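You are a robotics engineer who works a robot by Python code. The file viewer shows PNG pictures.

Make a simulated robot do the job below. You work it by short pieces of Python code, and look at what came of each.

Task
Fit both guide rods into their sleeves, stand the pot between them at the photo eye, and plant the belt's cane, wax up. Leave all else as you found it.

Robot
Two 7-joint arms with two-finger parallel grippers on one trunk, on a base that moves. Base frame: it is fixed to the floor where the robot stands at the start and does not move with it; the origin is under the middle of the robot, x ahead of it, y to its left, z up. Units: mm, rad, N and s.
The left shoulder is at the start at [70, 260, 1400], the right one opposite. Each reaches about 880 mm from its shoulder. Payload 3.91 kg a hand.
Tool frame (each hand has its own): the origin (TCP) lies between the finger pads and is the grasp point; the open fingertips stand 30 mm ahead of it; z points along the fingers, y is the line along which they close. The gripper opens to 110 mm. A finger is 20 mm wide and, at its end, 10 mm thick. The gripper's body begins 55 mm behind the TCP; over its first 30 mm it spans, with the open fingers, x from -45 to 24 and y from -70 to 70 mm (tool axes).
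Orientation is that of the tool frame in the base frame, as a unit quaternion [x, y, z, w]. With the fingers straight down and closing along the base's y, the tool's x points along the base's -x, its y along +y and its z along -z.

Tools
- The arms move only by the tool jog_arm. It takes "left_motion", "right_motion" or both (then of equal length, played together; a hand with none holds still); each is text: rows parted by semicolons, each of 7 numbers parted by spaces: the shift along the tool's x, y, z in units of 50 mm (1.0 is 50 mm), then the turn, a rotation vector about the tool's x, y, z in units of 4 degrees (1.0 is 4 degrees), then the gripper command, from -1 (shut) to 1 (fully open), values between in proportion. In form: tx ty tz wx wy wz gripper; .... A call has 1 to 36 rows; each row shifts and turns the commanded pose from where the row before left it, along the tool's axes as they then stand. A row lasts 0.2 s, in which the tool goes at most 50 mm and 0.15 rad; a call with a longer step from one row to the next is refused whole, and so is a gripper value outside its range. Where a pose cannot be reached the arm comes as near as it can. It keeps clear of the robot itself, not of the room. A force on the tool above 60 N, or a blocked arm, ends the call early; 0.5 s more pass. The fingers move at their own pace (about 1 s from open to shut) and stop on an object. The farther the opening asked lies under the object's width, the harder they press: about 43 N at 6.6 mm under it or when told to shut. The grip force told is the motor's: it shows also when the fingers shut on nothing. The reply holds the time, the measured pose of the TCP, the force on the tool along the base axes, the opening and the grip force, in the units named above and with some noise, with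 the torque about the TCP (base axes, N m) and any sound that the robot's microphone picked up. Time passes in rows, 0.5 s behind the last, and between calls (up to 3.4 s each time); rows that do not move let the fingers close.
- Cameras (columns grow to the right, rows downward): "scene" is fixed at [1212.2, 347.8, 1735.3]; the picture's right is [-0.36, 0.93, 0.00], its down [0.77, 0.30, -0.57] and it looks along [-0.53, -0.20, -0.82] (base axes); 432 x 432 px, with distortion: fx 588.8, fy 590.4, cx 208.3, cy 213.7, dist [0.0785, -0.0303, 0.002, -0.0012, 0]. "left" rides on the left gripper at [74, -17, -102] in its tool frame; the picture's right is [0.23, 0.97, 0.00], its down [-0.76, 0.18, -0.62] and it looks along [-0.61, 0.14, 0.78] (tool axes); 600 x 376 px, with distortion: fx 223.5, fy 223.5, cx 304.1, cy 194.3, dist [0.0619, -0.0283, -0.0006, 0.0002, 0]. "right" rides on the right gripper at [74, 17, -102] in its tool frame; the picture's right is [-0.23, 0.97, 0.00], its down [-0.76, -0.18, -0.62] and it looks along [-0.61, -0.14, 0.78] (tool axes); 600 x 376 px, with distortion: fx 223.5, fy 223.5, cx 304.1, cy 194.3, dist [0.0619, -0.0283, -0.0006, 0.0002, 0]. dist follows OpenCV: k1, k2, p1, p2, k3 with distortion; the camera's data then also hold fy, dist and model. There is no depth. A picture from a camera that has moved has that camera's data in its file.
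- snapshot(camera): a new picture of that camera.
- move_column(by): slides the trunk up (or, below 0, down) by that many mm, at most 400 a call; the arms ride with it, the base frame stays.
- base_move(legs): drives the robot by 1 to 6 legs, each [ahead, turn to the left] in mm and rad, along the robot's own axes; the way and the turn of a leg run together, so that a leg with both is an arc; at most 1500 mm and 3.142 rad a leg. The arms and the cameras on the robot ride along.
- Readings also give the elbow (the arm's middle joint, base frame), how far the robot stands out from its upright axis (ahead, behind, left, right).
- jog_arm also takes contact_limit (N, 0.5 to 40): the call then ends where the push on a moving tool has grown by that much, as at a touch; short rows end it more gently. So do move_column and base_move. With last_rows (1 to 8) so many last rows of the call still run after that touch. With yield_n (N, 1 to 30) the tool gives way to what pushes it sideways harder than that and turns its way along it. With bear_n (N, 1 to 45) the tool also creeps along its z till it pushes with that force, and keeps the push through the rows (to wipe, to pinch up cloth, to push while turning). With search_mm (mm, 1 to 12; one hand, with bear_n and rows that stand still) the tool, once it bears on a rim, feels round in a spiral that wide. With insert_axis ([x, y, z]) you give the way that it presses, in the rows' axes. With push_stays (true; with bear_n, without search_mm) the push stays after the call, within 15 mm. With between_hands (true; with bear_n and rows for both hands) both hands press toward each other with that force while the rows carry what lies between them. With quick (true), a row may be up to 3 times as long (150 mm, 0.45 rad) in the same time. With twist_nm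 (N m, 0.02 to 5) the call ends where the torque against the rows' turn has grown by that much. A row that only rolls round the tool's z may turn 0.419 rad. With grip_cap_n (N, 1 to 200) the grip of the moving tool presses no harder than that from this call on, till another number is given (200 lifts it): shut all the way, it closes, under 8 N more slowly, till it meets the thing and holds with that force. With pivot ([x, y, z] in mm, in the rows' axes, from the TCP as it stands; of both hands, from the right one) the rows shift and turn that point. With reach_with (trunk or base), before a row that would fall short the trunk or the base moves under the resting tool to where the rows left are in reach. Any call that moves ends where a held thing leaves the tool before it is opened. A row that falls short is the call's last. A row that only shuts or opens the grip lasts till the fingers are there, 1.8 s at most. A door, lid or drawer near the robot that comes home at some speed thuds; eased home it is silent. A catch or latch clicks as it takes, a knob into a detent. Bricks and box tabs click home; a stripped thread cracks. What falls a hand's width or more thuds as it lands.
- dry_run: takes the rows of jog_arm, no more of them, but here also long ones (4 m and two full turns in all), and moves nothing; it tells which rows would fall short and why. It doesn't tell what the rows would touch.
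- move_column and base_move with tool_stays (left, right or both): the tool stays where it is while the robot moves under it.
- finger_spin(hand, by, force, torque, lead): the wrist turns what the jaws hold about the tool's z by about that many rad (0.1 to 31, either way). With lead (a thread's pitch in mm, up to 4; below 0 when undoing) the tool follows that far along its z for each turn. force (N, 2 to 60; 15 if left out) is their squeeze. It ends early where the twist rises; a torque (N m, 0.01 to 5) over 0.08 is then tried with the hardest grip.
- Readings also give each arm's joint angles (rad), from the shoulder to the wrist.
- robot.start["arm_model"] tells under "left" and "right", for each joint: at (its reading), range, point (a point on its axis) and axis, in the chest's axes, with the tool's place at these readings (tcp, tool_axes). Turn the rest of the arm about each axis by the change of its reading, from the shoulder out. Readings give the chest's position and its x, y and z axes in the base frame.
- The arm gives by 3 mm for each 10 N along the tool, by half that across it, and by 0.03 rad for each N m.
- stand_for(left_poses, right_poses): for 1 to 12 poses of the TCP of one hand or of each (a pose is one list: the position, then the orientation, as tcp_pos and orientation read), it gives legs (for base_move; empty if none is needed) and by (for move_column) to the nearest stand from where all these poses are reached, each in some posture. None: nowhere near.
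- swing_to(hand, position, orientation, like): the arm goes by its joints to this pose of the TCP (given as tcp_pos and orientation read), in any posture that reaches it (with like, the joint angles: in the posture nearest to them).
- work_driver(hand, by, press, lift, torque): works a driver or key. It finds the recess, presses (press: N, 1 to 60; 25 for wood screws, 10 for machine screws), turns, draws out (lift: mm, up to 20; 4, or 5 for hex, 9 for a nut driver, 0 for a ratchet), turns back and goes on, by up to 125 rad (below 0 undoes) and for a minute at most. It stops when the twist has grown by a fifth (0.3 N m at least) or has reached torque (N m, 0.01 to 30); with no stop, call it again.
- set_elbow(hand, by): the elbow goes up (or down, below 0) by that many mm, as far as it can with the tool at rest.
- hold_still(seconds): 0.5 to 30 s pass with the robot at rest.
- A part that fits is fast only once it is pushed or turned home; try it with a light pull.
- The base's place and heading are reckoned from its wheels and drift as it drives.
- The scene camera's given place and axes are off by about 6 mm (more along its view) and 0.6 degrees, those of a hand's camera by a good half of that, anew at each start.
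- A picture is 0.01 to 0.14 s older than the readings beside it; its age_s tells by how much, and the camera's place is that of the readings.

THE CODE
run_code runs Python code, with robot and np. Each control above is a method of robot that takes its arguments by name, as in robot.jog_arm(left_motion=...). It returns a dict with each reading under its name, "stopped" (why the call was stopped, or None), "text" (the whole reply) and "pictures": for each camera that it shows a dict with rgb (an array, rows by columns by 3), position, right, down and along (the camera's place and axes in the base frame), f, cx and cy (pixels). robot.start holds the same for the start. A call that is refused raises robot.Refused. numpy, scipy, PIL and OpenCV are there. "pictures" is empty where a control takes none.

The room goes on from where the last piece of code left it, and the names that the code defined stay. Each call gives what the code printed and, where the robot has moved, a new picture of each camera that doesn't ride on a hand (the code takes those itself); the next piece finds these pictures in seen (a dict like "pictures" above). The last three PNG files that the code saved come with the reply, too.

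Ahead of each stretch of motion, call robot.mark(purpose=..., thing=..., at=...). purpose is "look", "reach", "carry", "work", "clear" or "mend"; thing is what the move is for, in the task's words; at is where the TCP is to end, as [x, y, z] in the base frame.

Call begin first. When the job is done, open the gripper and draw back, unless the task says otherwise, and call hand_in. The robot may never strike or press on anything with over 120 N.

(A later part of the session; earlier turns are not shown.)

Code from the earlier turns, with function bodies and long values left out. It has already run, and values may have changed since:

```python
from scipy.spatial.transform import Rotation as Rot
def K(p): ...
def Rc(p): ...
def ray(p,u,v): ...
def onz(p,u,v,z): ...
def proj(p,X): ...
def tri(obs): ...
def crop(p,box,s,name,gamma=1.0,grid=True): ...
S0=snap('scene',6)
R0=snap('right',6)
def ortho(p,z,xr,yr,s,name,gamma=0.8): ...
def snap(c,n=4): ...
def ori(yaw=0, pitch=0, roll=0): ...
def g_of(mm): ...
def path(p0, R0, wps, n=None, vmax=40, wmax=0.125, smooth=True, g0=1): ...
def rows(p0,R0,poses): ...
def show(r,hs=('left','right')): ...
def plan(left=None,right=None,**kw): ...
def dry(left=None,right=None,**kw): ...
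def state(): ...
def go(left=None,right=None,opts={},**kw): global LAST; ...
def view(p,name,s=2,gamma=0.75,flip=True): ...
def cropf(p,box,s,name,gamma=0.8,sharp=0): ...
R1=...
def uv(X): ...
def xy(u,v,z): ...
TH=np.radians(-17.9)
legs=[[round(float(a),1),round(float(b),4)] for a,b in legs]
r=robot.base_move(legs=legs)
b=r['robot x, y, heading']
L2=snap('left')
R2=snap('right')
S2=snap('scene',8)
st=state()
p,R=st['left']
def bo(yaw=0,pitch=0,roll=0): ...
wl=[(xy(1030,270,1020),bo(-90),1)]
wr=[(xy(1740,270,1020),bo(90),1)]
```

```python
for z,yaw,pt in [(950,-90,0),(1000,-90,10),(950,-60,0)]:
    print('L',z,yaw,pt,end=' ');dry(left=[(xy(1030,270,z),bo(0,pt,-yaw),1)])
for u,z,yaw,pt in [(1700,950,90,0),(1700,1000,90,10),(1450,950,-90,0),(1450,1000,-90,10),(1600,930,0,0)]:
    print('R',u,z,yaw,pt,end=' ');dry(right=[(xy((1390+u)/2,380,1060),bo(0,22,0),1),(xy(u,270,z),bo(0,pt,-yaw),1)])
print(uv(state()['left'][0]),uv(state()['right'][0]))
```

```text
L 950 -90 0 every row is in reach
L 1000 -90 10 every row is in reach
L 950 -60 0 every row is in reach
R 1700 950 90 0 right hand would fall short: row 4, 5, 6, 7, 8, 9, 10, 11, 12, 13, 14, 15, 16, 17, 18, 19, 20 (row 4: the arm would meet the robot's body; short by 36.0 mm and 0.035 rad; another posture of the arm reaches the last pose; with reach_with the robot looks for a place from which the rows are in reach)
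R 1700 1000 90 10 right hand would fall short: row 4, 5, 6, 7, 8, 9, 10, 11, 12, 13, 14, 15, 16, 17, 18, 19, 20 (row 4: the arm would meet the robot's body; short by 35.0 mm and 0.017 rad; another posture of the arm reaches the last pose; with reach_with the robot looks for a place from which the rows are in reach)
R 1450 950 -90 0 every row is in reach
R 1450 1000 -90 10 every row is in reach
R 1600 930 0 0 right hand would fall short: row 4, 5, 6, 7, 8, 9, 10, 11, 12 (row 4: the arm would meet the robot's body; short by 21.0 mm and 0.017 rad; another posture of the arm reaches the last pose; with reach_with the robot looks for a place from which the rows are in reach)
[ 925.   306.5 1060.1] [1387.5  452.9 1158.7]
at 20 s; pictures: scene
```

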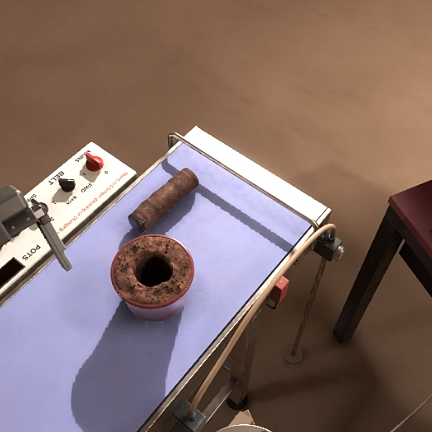

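```python
wl=[(xy(1000,270,975),bo(0,3,90),1)]; wr=[(xy(1420,270,1000),bo(0,10,90),1)]
d=dry(left=wl,right=wr)
if 'every row' in d['text']:
    robot.mark(purpose='reach',thing='guide rods',at=wr[0][0].round().tolist())
    r=go(left=wl,right=wr)
    L3=snap('left',6);R3=snap('right',6)
    cropf(L3,(0,0,600,376),2.4,'a.png');cropf(R3,(0,0,600,376),2.4,'b.png')
```

```text
every row is in reach
t 23.5 stopped: None
  left [1034.0, -51.0, 974.7] [0.156, 0.987, 0.026, 0.003] F [-0.4, -0.5, -0.3] T [0.0, 0.0, -0.01] gap 110.1 gf 0.0 elbow [900.6, -318.4, 1055.6] q [0.337, -0.098, -0.171, 1.679, -0.108, -1.979, -1.337]
  right [1436.4, -180.7, 1001.9] [0.154, 0.984, 0.086, 0.016] F [-1.0, -0.4, -0.2] T [0.03, 0.0, -0.01] gap 110.0 gf 0.0 elbow [1403.3, -480.9, 1048.7] q [0.257, 0.154, -0.227, 1.929, 0.375, -2.004, 1.494]
  extra {"left joints allow a turn about the tool's z of": [0.698, -0.524], "right joints allow a turn about the tool's z of": [1.571, -1.222]}
  trunk [-911.0, 29.0] base [1053.1, -591.2, 1.317]
at 24 s; pictures: scene, a.png, b.png
```

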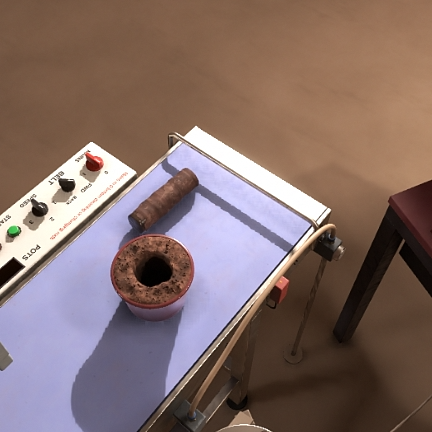

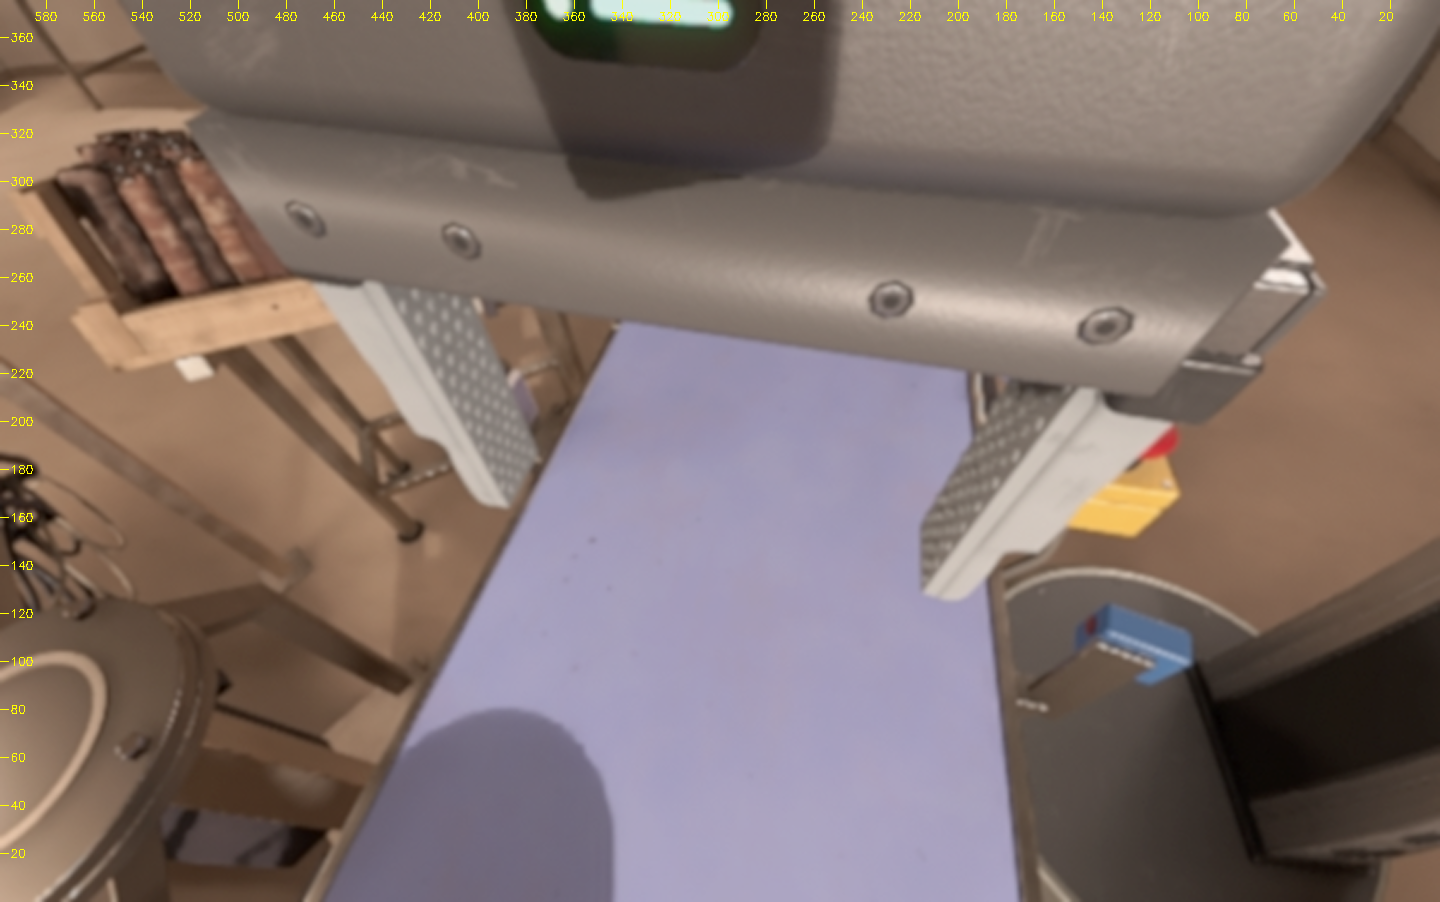

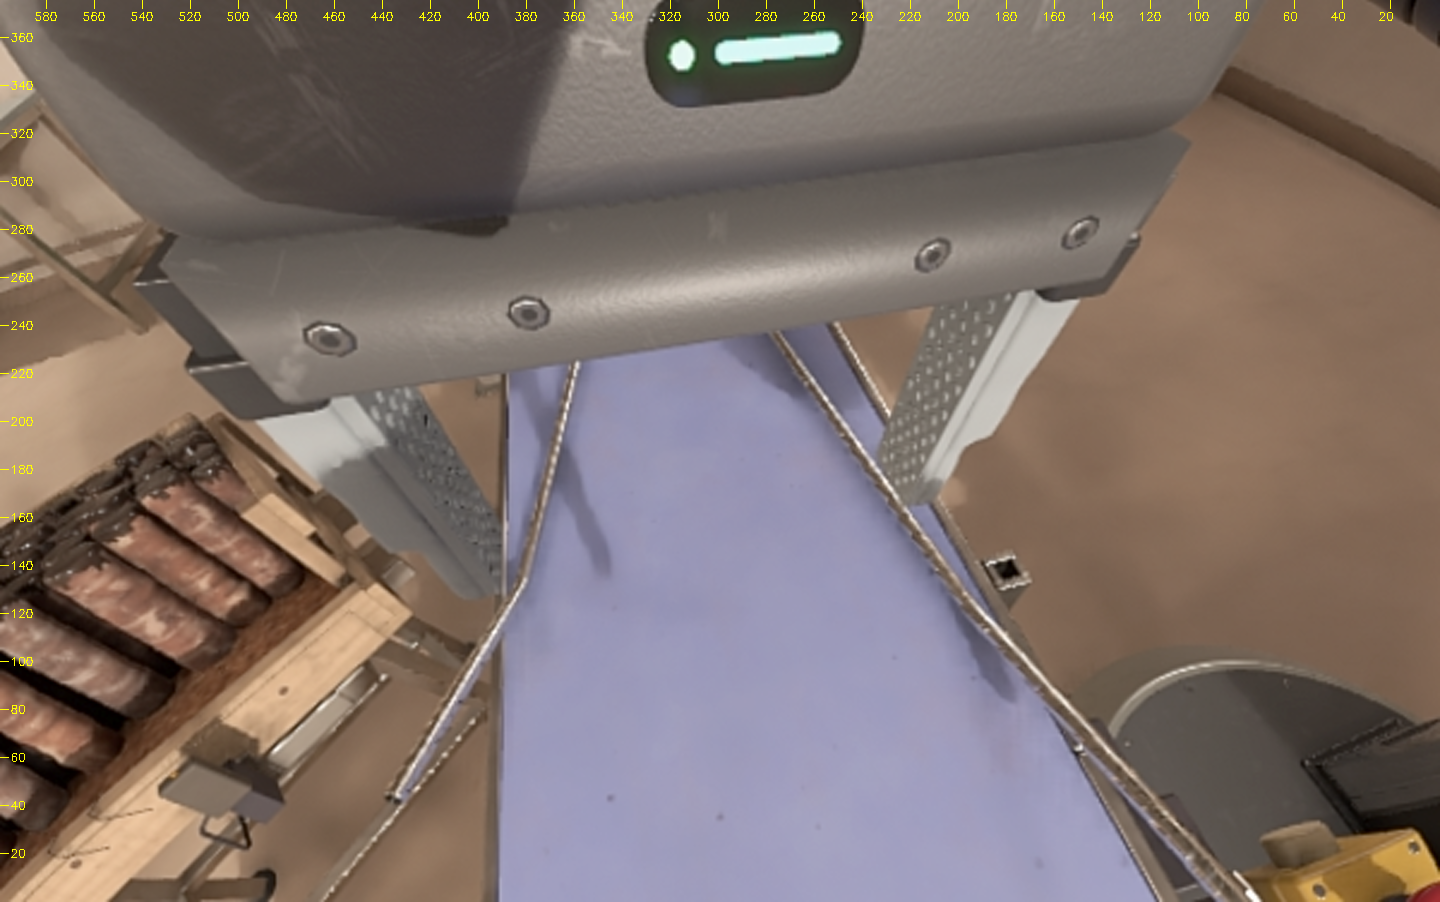

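```python
for n,(a,b) in dict(sleeveN=(180,138),sleeveF=(396,216),bendA=(380,133),bendB=(187,113),e1=(391,5),e2=(387,215),e3=(120,2),e4=(254,240)).items(): print(n,uv(onz(R3,a,b,703)))
wr=[(xy(1690,290,920),bo(0,5,90),1)]
d=dry(right=wr)
if 'every row' in d['text']:
    robot.mark(purpose='reach',thing='guide rods',at=wr[0][0].round().tolist())
    r=go(right=wr)
    R4=snap('right',6)
    cropf(R4,(0,0,600,376),2.4,'b.png')
```

```text
sleeveN [1464.5   92.   703. ]
sleeveF [1815.9  487.9  703. ]
bendA [1563.7  448.3  703. ]
bendB [1430.2  124.1  703. ]
e1 [1371.7  466.4  703. ]
e2 [1802.2  463.2  703. ]
e3 [1290.3  118.6  703. ]
e4 [1751.6  115.   703. ]
every row is in reach
t 26.1 stopped: None
  right [1694.2, -243.0, 916.7] [0.156, 0.987, 0.043, 0.003] F [-0.3, 0.4, -0.5] T [0.0, 0.02, 0.02] gap 110.0 gf 0.0 elbow [1457.0, -459.8, 1069.3] q [0.382, 0.218, 0.478, 1.351, 0.347, -1.724, 0.764]
  extra {"right joints allow a turn about the tool's z of": [3.142, -5.236]}
  trunk [-911.0, 29.0] base [1053.1, -591.3, 1.317]
at 26 s; pictures: scene, b.png
```

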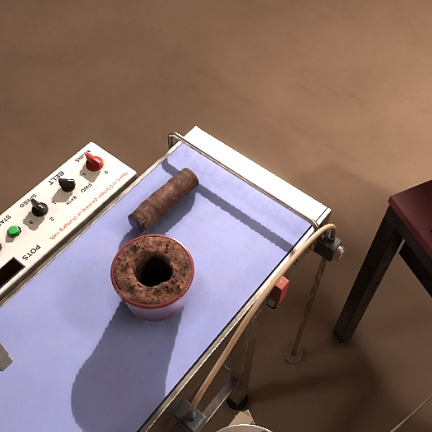

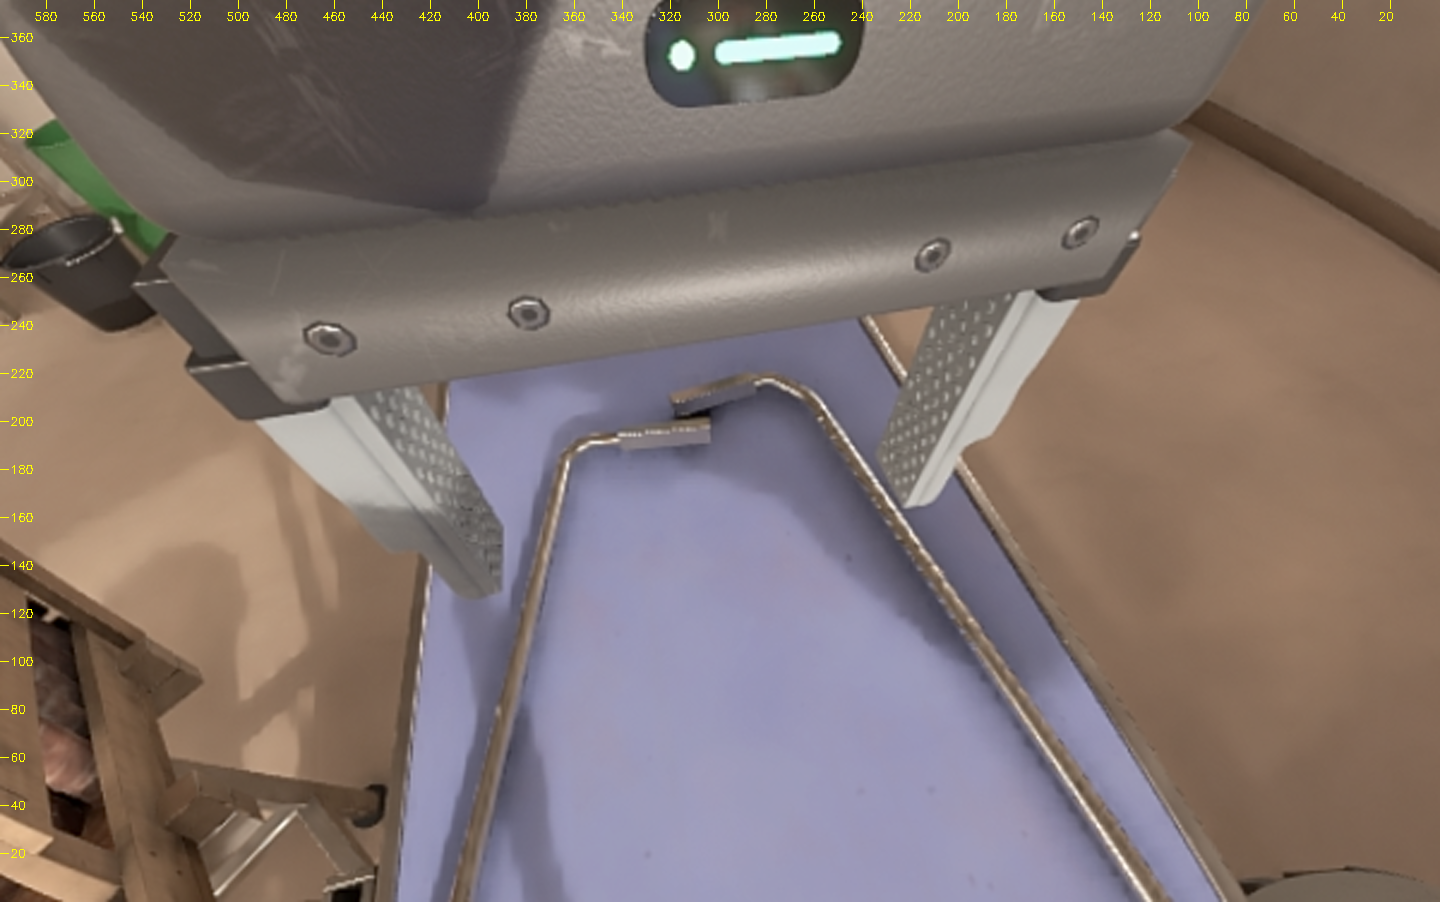

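```python
cropf(R4,(230,150,400,240),8,'a.png',0.8)
cropf(R3,(60,0,240,170),7,'b.png',0.8)
cropf(R3,(330,20,460,230),5,'c.png',0.8)
```

```text
at 26 s; pictures: a.png, b.png, c.png
```

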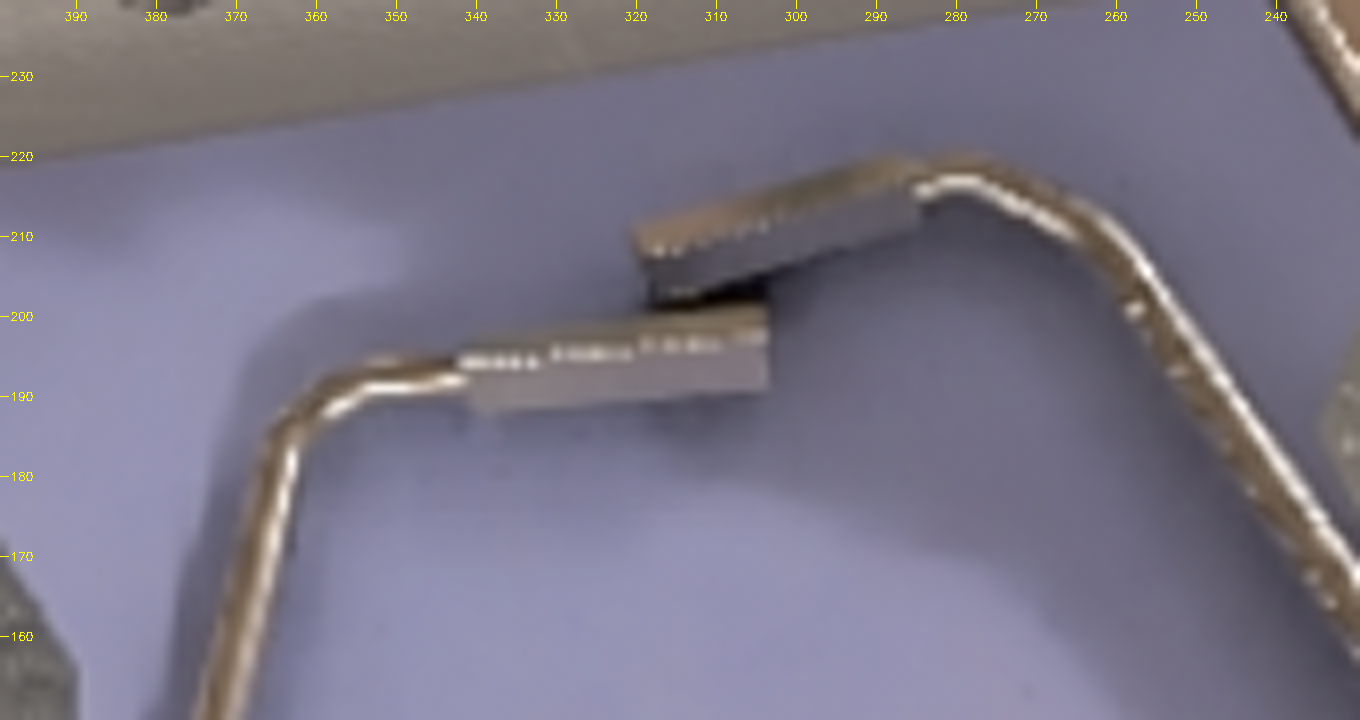

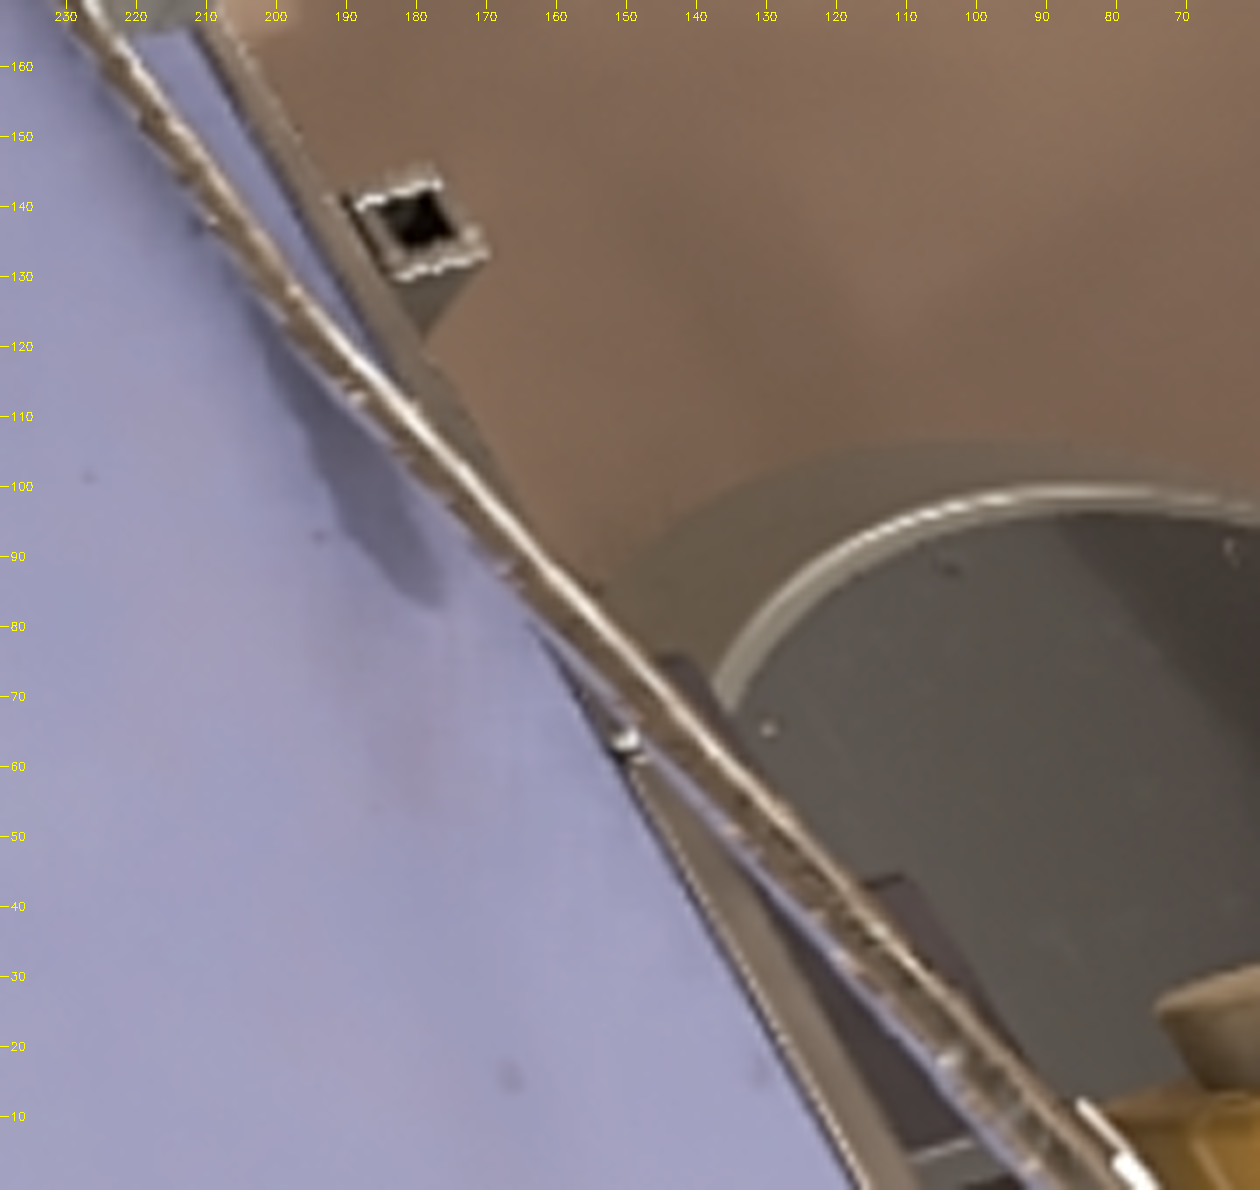

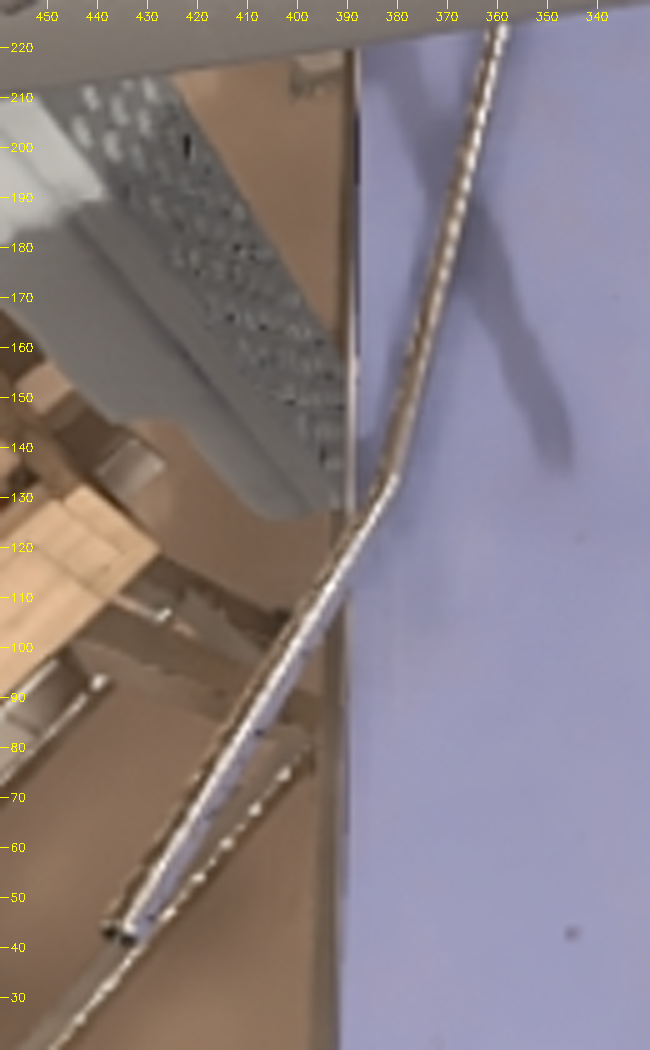

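```python
RB=Rot.from_euler('z',TH)
def B(p):
    q=dict(p)
    for k in ['position','right','down','along']: q[k]=RB.inv().apply(p[k])
    return q
ortho(B(R3),703,(1250,1900),(0,600),2,'a.png')
ortho(B(R4),703,(1550,2000),(50,550),2.5,'b.png')
ortho(B(L3),703,(900,1400),(-50,550),2,'c.png');
```

```text
at 26 s; pictures: a.png, b.png, c.png
```

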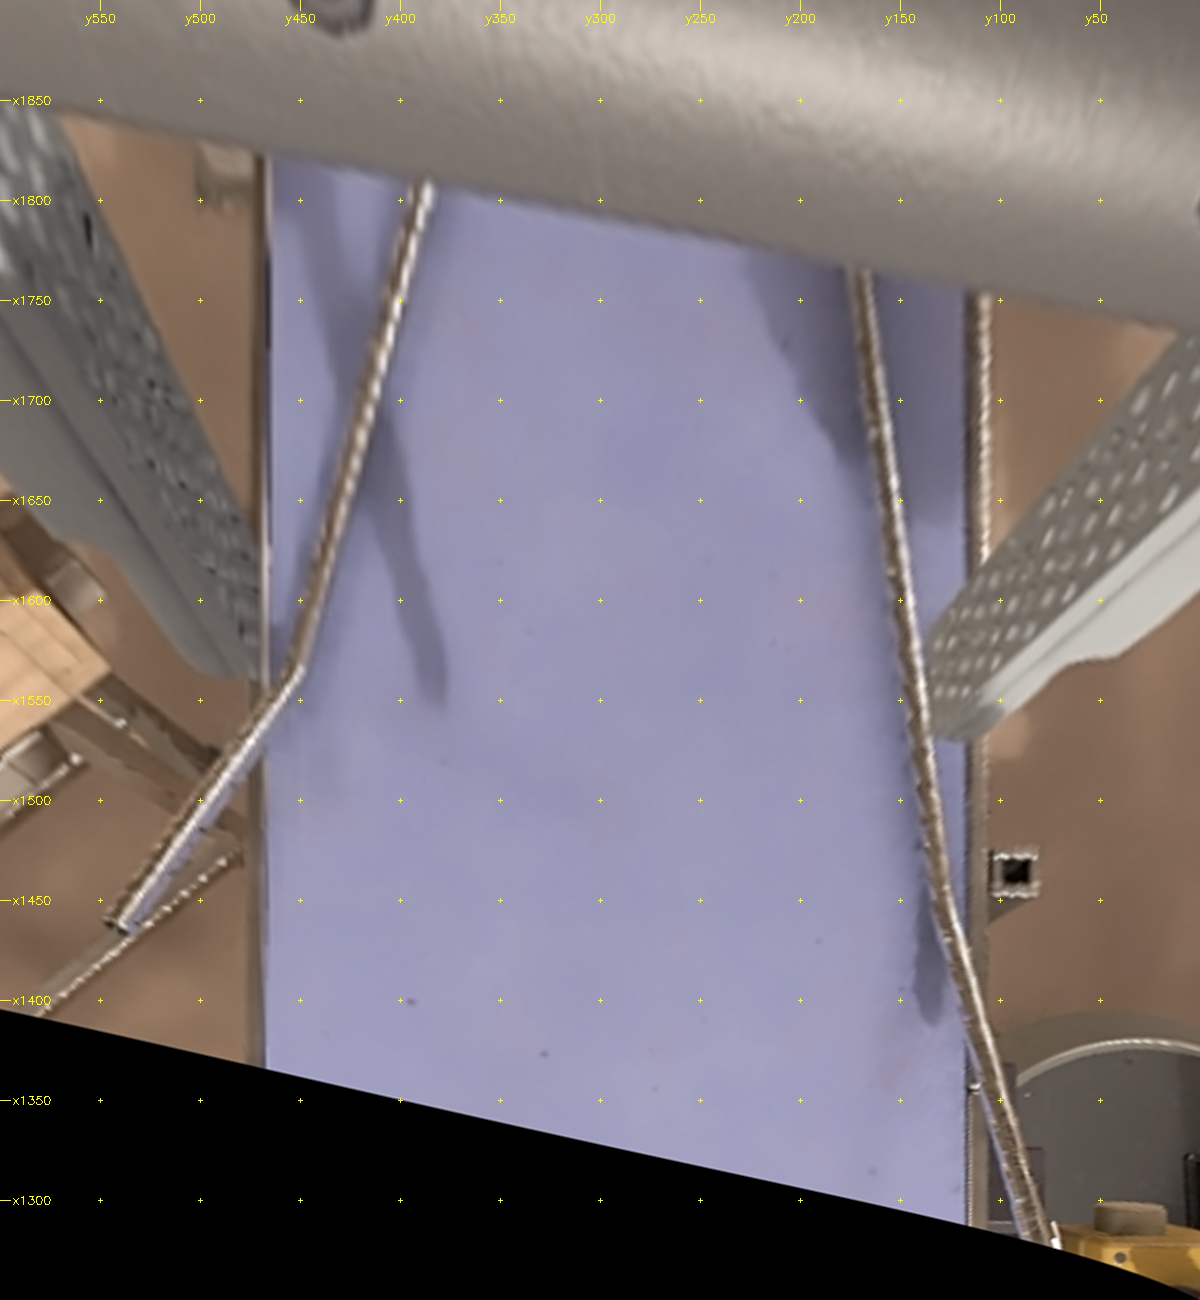

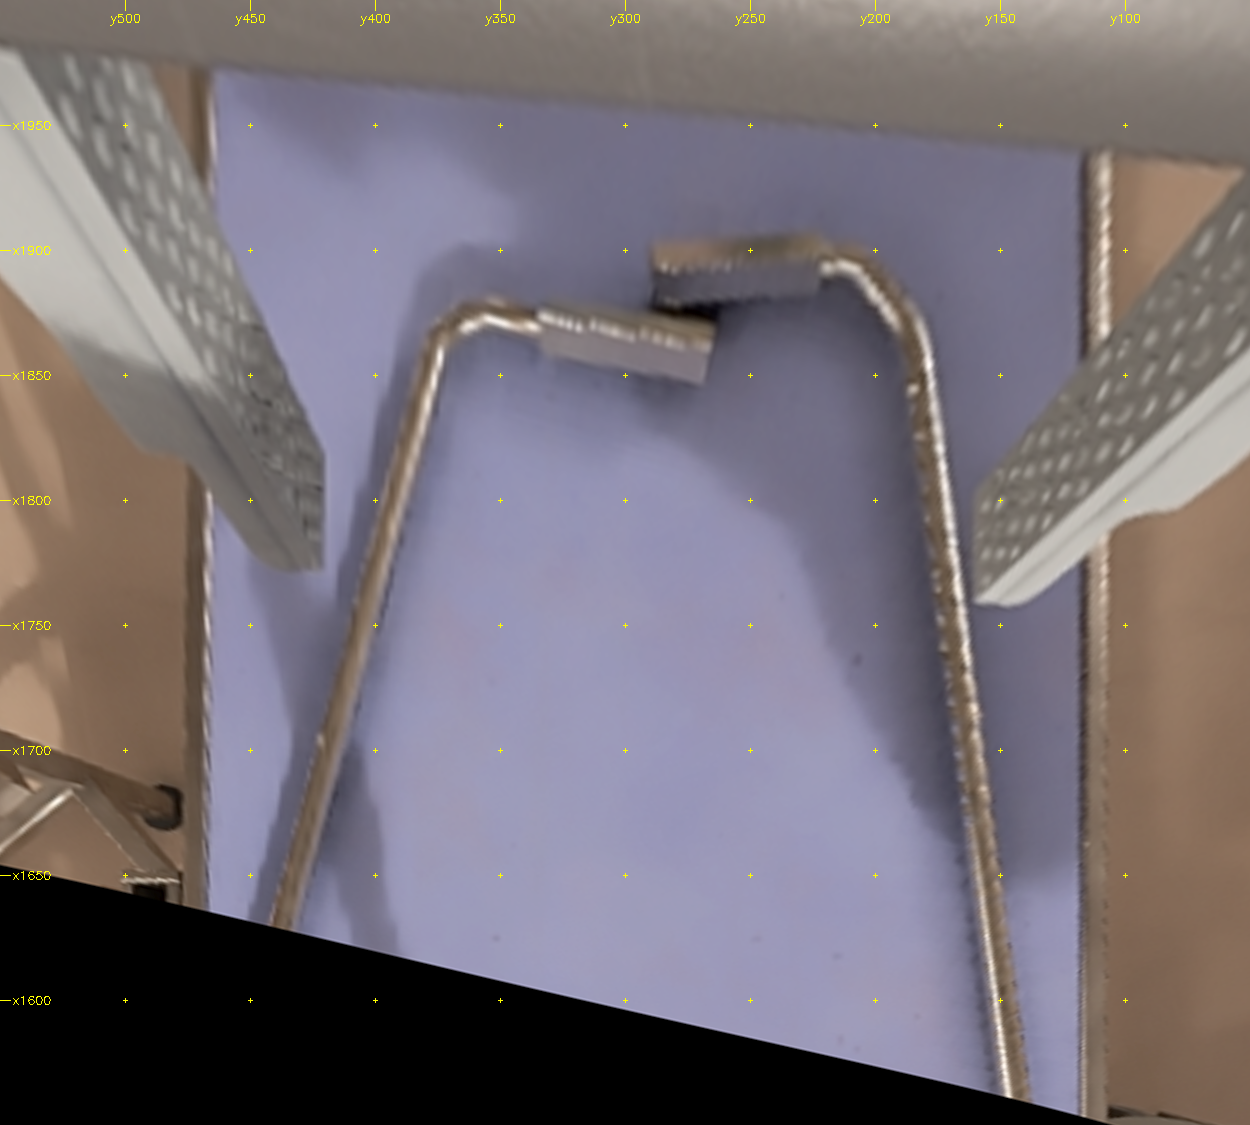

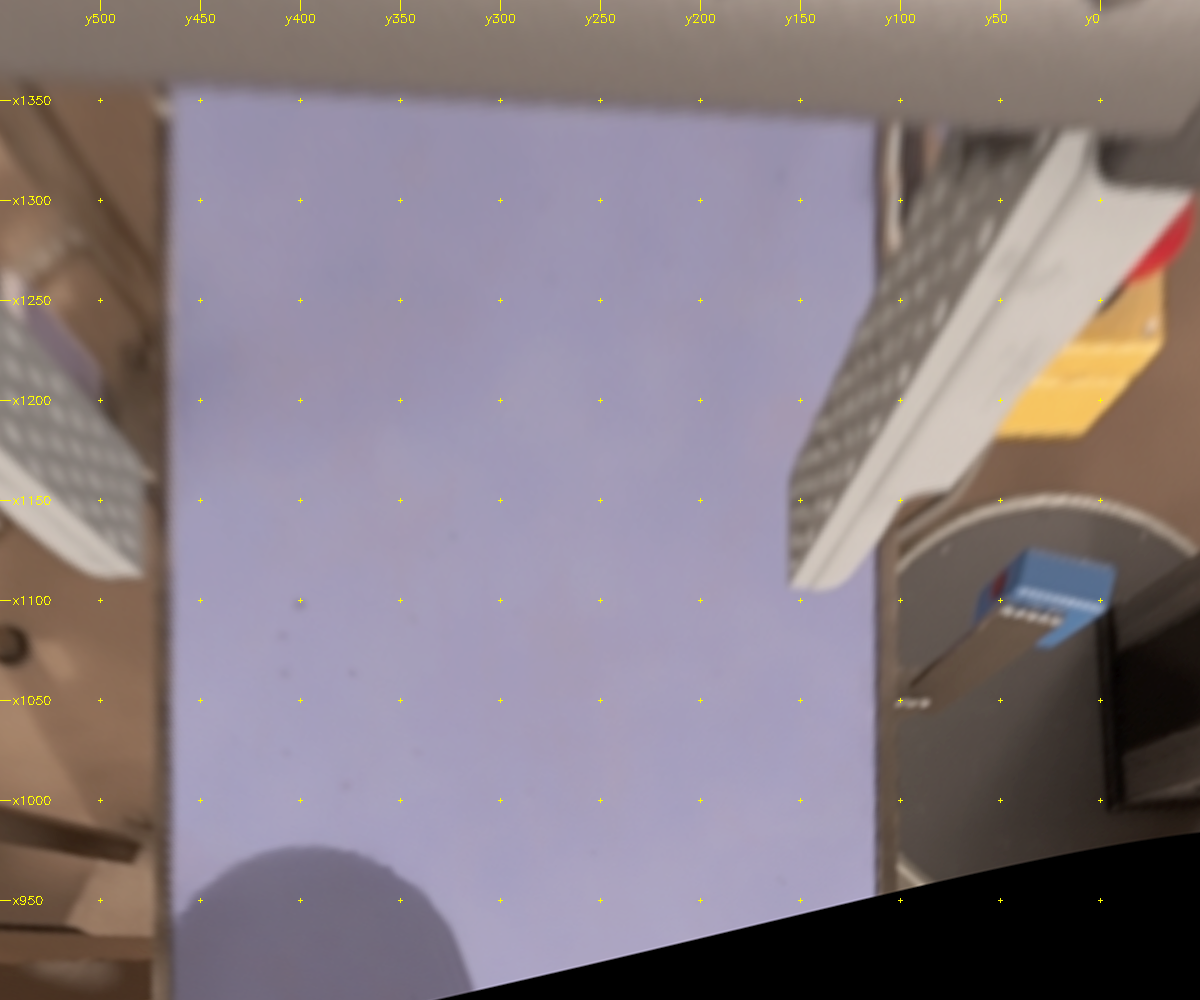

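```python
q=dict(R1); img=R1['rgb'].copy()
for u in (1000,1200,1337,1500,2090):
    print(u,proj(R1,[xy(u,90,z) for z in (0,200,400,580)]).round().tolist())
cropf(R1,(265,10,345,170),8,'a.png',0.6,0.5)
cropf(R0,(300,0,460,140),7,'b.png',0.6,0.5)
print(uv(onz(R0,336,66,0)),uv(onz(S0,237,402,0)))
print([uv(onz(R1,a,b,695)) for a,b in [(348,210.5),(305,213.5),(326,50)]],uv([445,331,705]))
cropf(L3,(0,0,220,220),5,'c.png',0.6,1)
```

```text
1000 [[296.0, -78.0], [302.0, -49.0], [310.0, -12.0], [318.0, 29.0]]
1200 [[296.0, -10.0], [301.0, 19.0], [307.0, 54.0], [313.0, 91.0]]
1337 [[297.0, 24.0], [301.0, 52.0], [306.0, 85.0], [311.0, 118.0]]
1500 [[297.0, 56.0], [300.0, 82.0], [305.0, 112.0], [309.0, 142.0]]
2090 [[297.0, 126.0], [299.0, 146.0], [302.0, 169.0], [305.0, 191.0]]
[571.4  98.1   0. ] [581.1 435.1   0. ]
[array([2306.3,  431.5,  695. ]), array([2273.2,   83. ,  695. ]), array([975.5,  92.2, 695. ])] [321.7 451.8 705. ]
at 26 s; pictures: a.png, b.png, c.png
```

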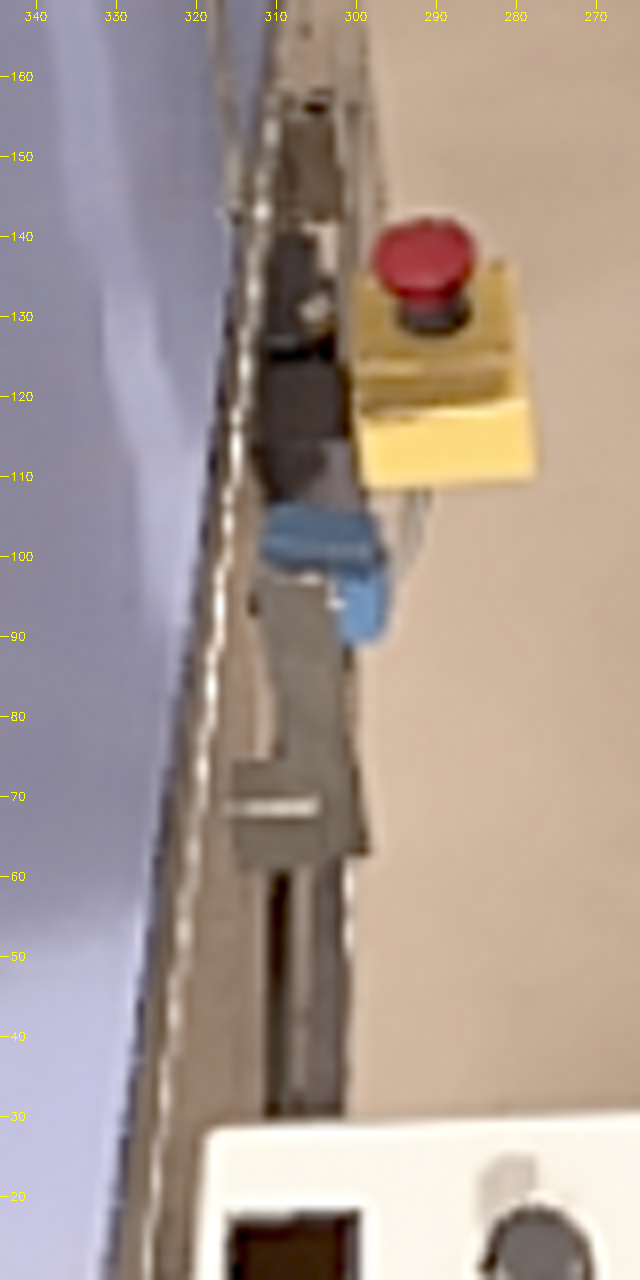

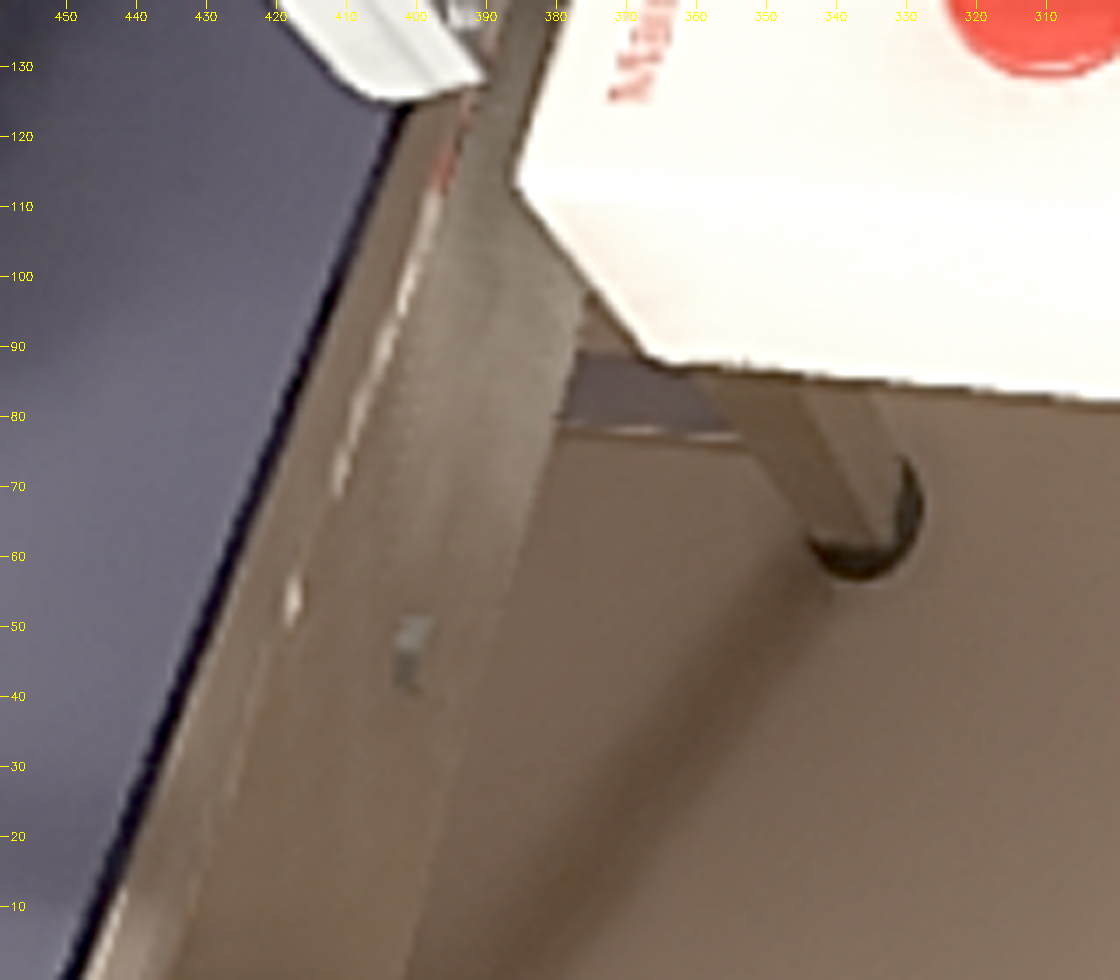

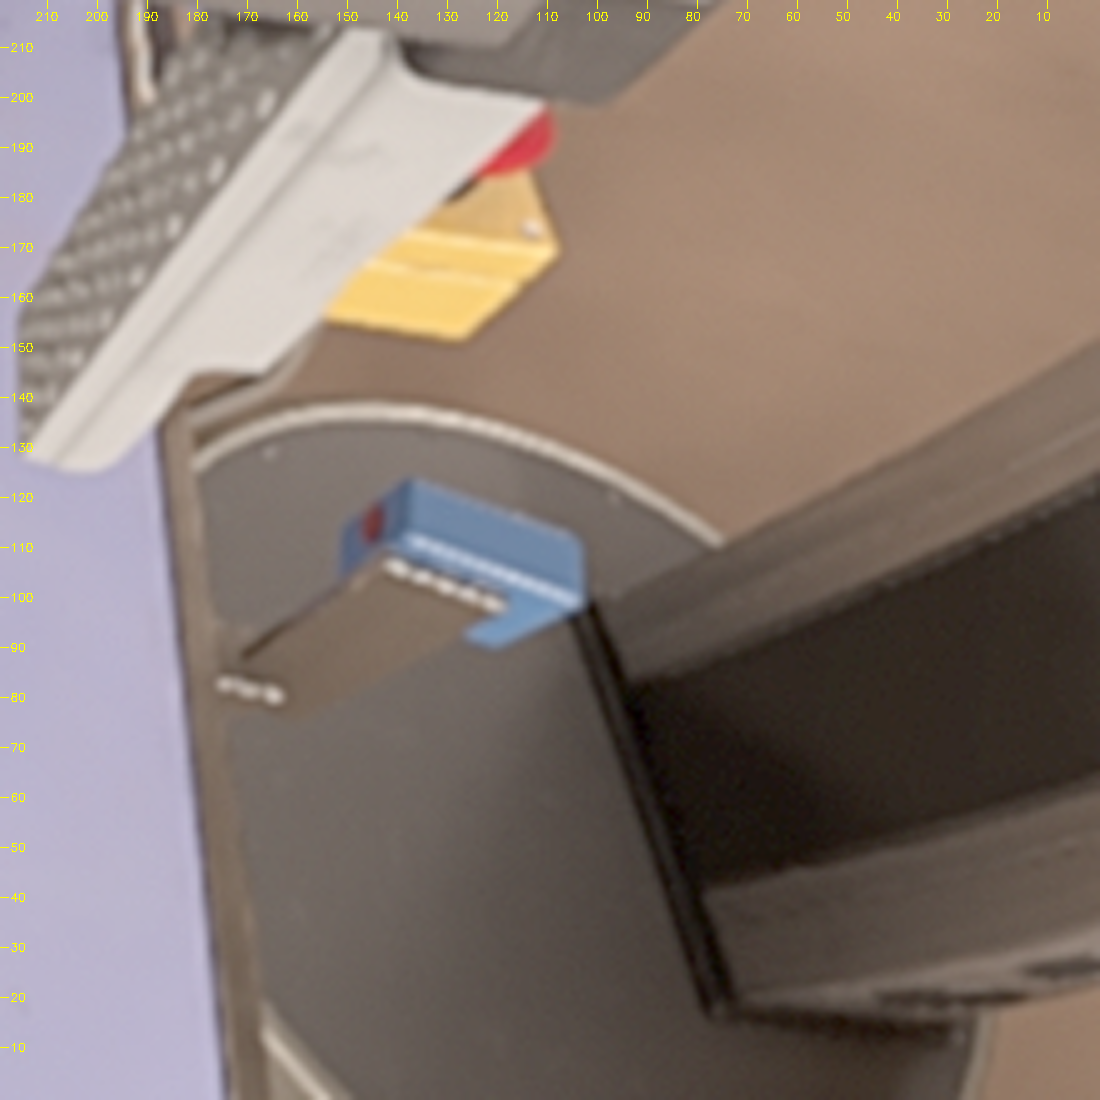

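```python
def U(a): a=np.array(a,float); return a/np.linalg.norm(a)
def az(d): return np.array([np.cos(np.radians(d)),np.sin(np.radians(d)),0])
Z=np.array([0,0,1.])
def fr(z,x):
    z=U(z);x=U(x-z*np.dot(x,z)); return RB*Rot.from_matrix(np.stack([x,np.cross(z,x),z],1))
def W(p): return RB.apply(np.array(p,float))
def cs(d): return np.cos(np.radians(d)),np.sin(np.radians(d))
def grasp_R(e,t,beta): c,s=cs(beta); return fr(-t*c+e*s,-e)
def pose(p,R): return [*map(float,W(p)),*map(float,R.as_quat())]
eB=az(15);eA=az(-27)
Lp=[pose(np.array([1638,490,745])-255*eB,grasp_R(eB,Z,30)),pose(np.array([1638,490,850])-255*eB,grasp_R(eB,Z,30))]
Rp=[pose([1731,407,726],grasp_R(az(-14),Z,0))]
print(robot.stand_for(left_poses=Lp,right_poses=Rp)['text'])
Lp2=[pose(np.array([1464,92,745])-190*eA,grasp_R(eA,Z,30)),pose(np.array([1464,92,850])-190*eA,grasp_R(eA,Z,30))]
Rp2=[pose([1690,160,726],grasp_R(az(7.5),Z,0))]
print(robot.stand_for(left_poses=Lp+Lp2,right_poses=Rp+Rp2)['text'])
print(robot.stand_for(left_poses=Lp2,right_poses=Rp2)['text'])
AM=robot.start['arm_model']
def fk(h,q):
    m=AM[h];R=Rot.identity();t=np.zeros(3);pts=[]
    for i in range(7):
        a=U(m['axis'][i]);p=np.array(m['point'][i]);pts.append(R.apply(p)+t)
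        Ri=Rot.from_rotvec(a*(q[i]-m['at'][i])); t=R.apply(p-Ri.apply(p))+t; R=R*Ri
    return R.apply(m['tcp'])+t,R*Rot.from_matrix(np.array(m['tool_axes']).T),np.array(pts)
for q4 in (0.035,0.3,0.5,0.8):
    _,_,pts=fk('left',[0,0,0,q4,0,0,0]);print(q4,np.linalg.norm(pts[5]-pts[1]))
```

```text
legs: [[0.0, -1.571], [375.0, 0.0], [0.0, 1.571]]
by: -400.0
legs: [[0.0, -1.571], [300.0, 0.0], [0.0, 1.571]]
by: -400.0
legs: []
by: -300.0
0.035 688.996215727389
0.3 689.6259699899591
0.5 682.1685740653664
0.8 658.3786809008027
at 26 s; pictures: scene
```

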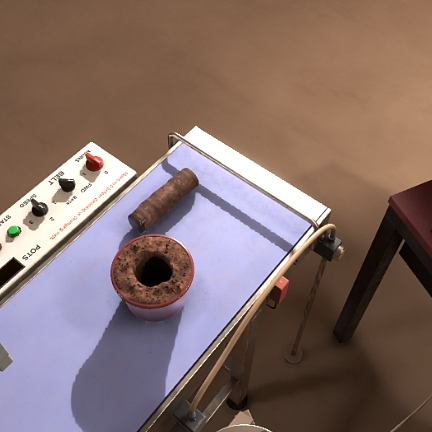

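```python
robot.mark(purpose='reach',thing='long guide rod',at=xy(1967,300,917).round().tolist())
r=robot.base_move(legs=[[0,float(np.radians(8-93.4))],[248,0],[0,float(np.radians(82))]]);LAST=r;show(r)
def info():
    b=LAST['robot x, y, heading'];st=state()
    print('base',uv([b[0],b[1],0]),round(np.degrees(b[2]-TH),1),'chest z',LAST['chest position'][2])
    for h in st:
        M=(RB.inv()*st[h][1]).as_matrix(); print(h,uv(st[h][0]),'x',M[:,0].round(3),'z',M[:,2].round(3),'F',RB.inv().apply(LAST[h+'_force']).round(1),'T',RB.inv().apply(LAST[h+'_ft_torque']).round(3),'gap',LAST[h+'_finger_gap'],LAST[h+'_grasp_force'])
info()
L5=snap('left',6);R5=snap('right',6)
ortho(B(R5),697,(1800,2350),(50,550),2,'a.png')
ortho(B(L5),697,(1150,1750),(0,600),2,'b.png');
```

```text
t 35.2 stopped: None
  left [1315.5, -90.9, 974.8] [0.19, 0.981, 0.026, 0.005] F [-0.1, 0.1, 0.6] T [0.04, -0.04, 0.01] gap 110.1 gf 0.1 elbow [1165.7, -351.5, 1057.2] q [0.339, -0.099, -0.169, 1.677, -0.11, -1.979, -1.335]
  right [1960.7, -330.5, 916.8] [0.19, 0.981, 0.043, 0.005] F [0.0, 0.7, 0.3] T [-0.01, -0.03, -0.03] gap 110.0 gf 0.0 elbow [1710.3, -527.6, 1073.1] q [0.382, 0.218, 0.476, 1.351, 0.349, -1.724, 0.764]
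  trunk [-911.0, 29.0] base [1296.7, -631.1, 1.243]
base [1427.9 -202.     0. ] 89.1 chest z 1400.4
left [1279.8  317.8  974.8] x [-0.998  0.07   0.   ] z [ 0.004  0.053 -0.999] F [-0.1  0.1  0.6] T [ 0.05  -0.026  0.01 ] gap 110.1 0.1
right [1967.4  288.1  916.8] x [-0.998  0.07   0.007] z [-0.     0.086 -0.996] F [-0.2  0.7  0.3] T [-0.    -0.032 -0.03 ] gap 110.0 0.0
at 35 s; pictures: scene, a.png, b.png
```

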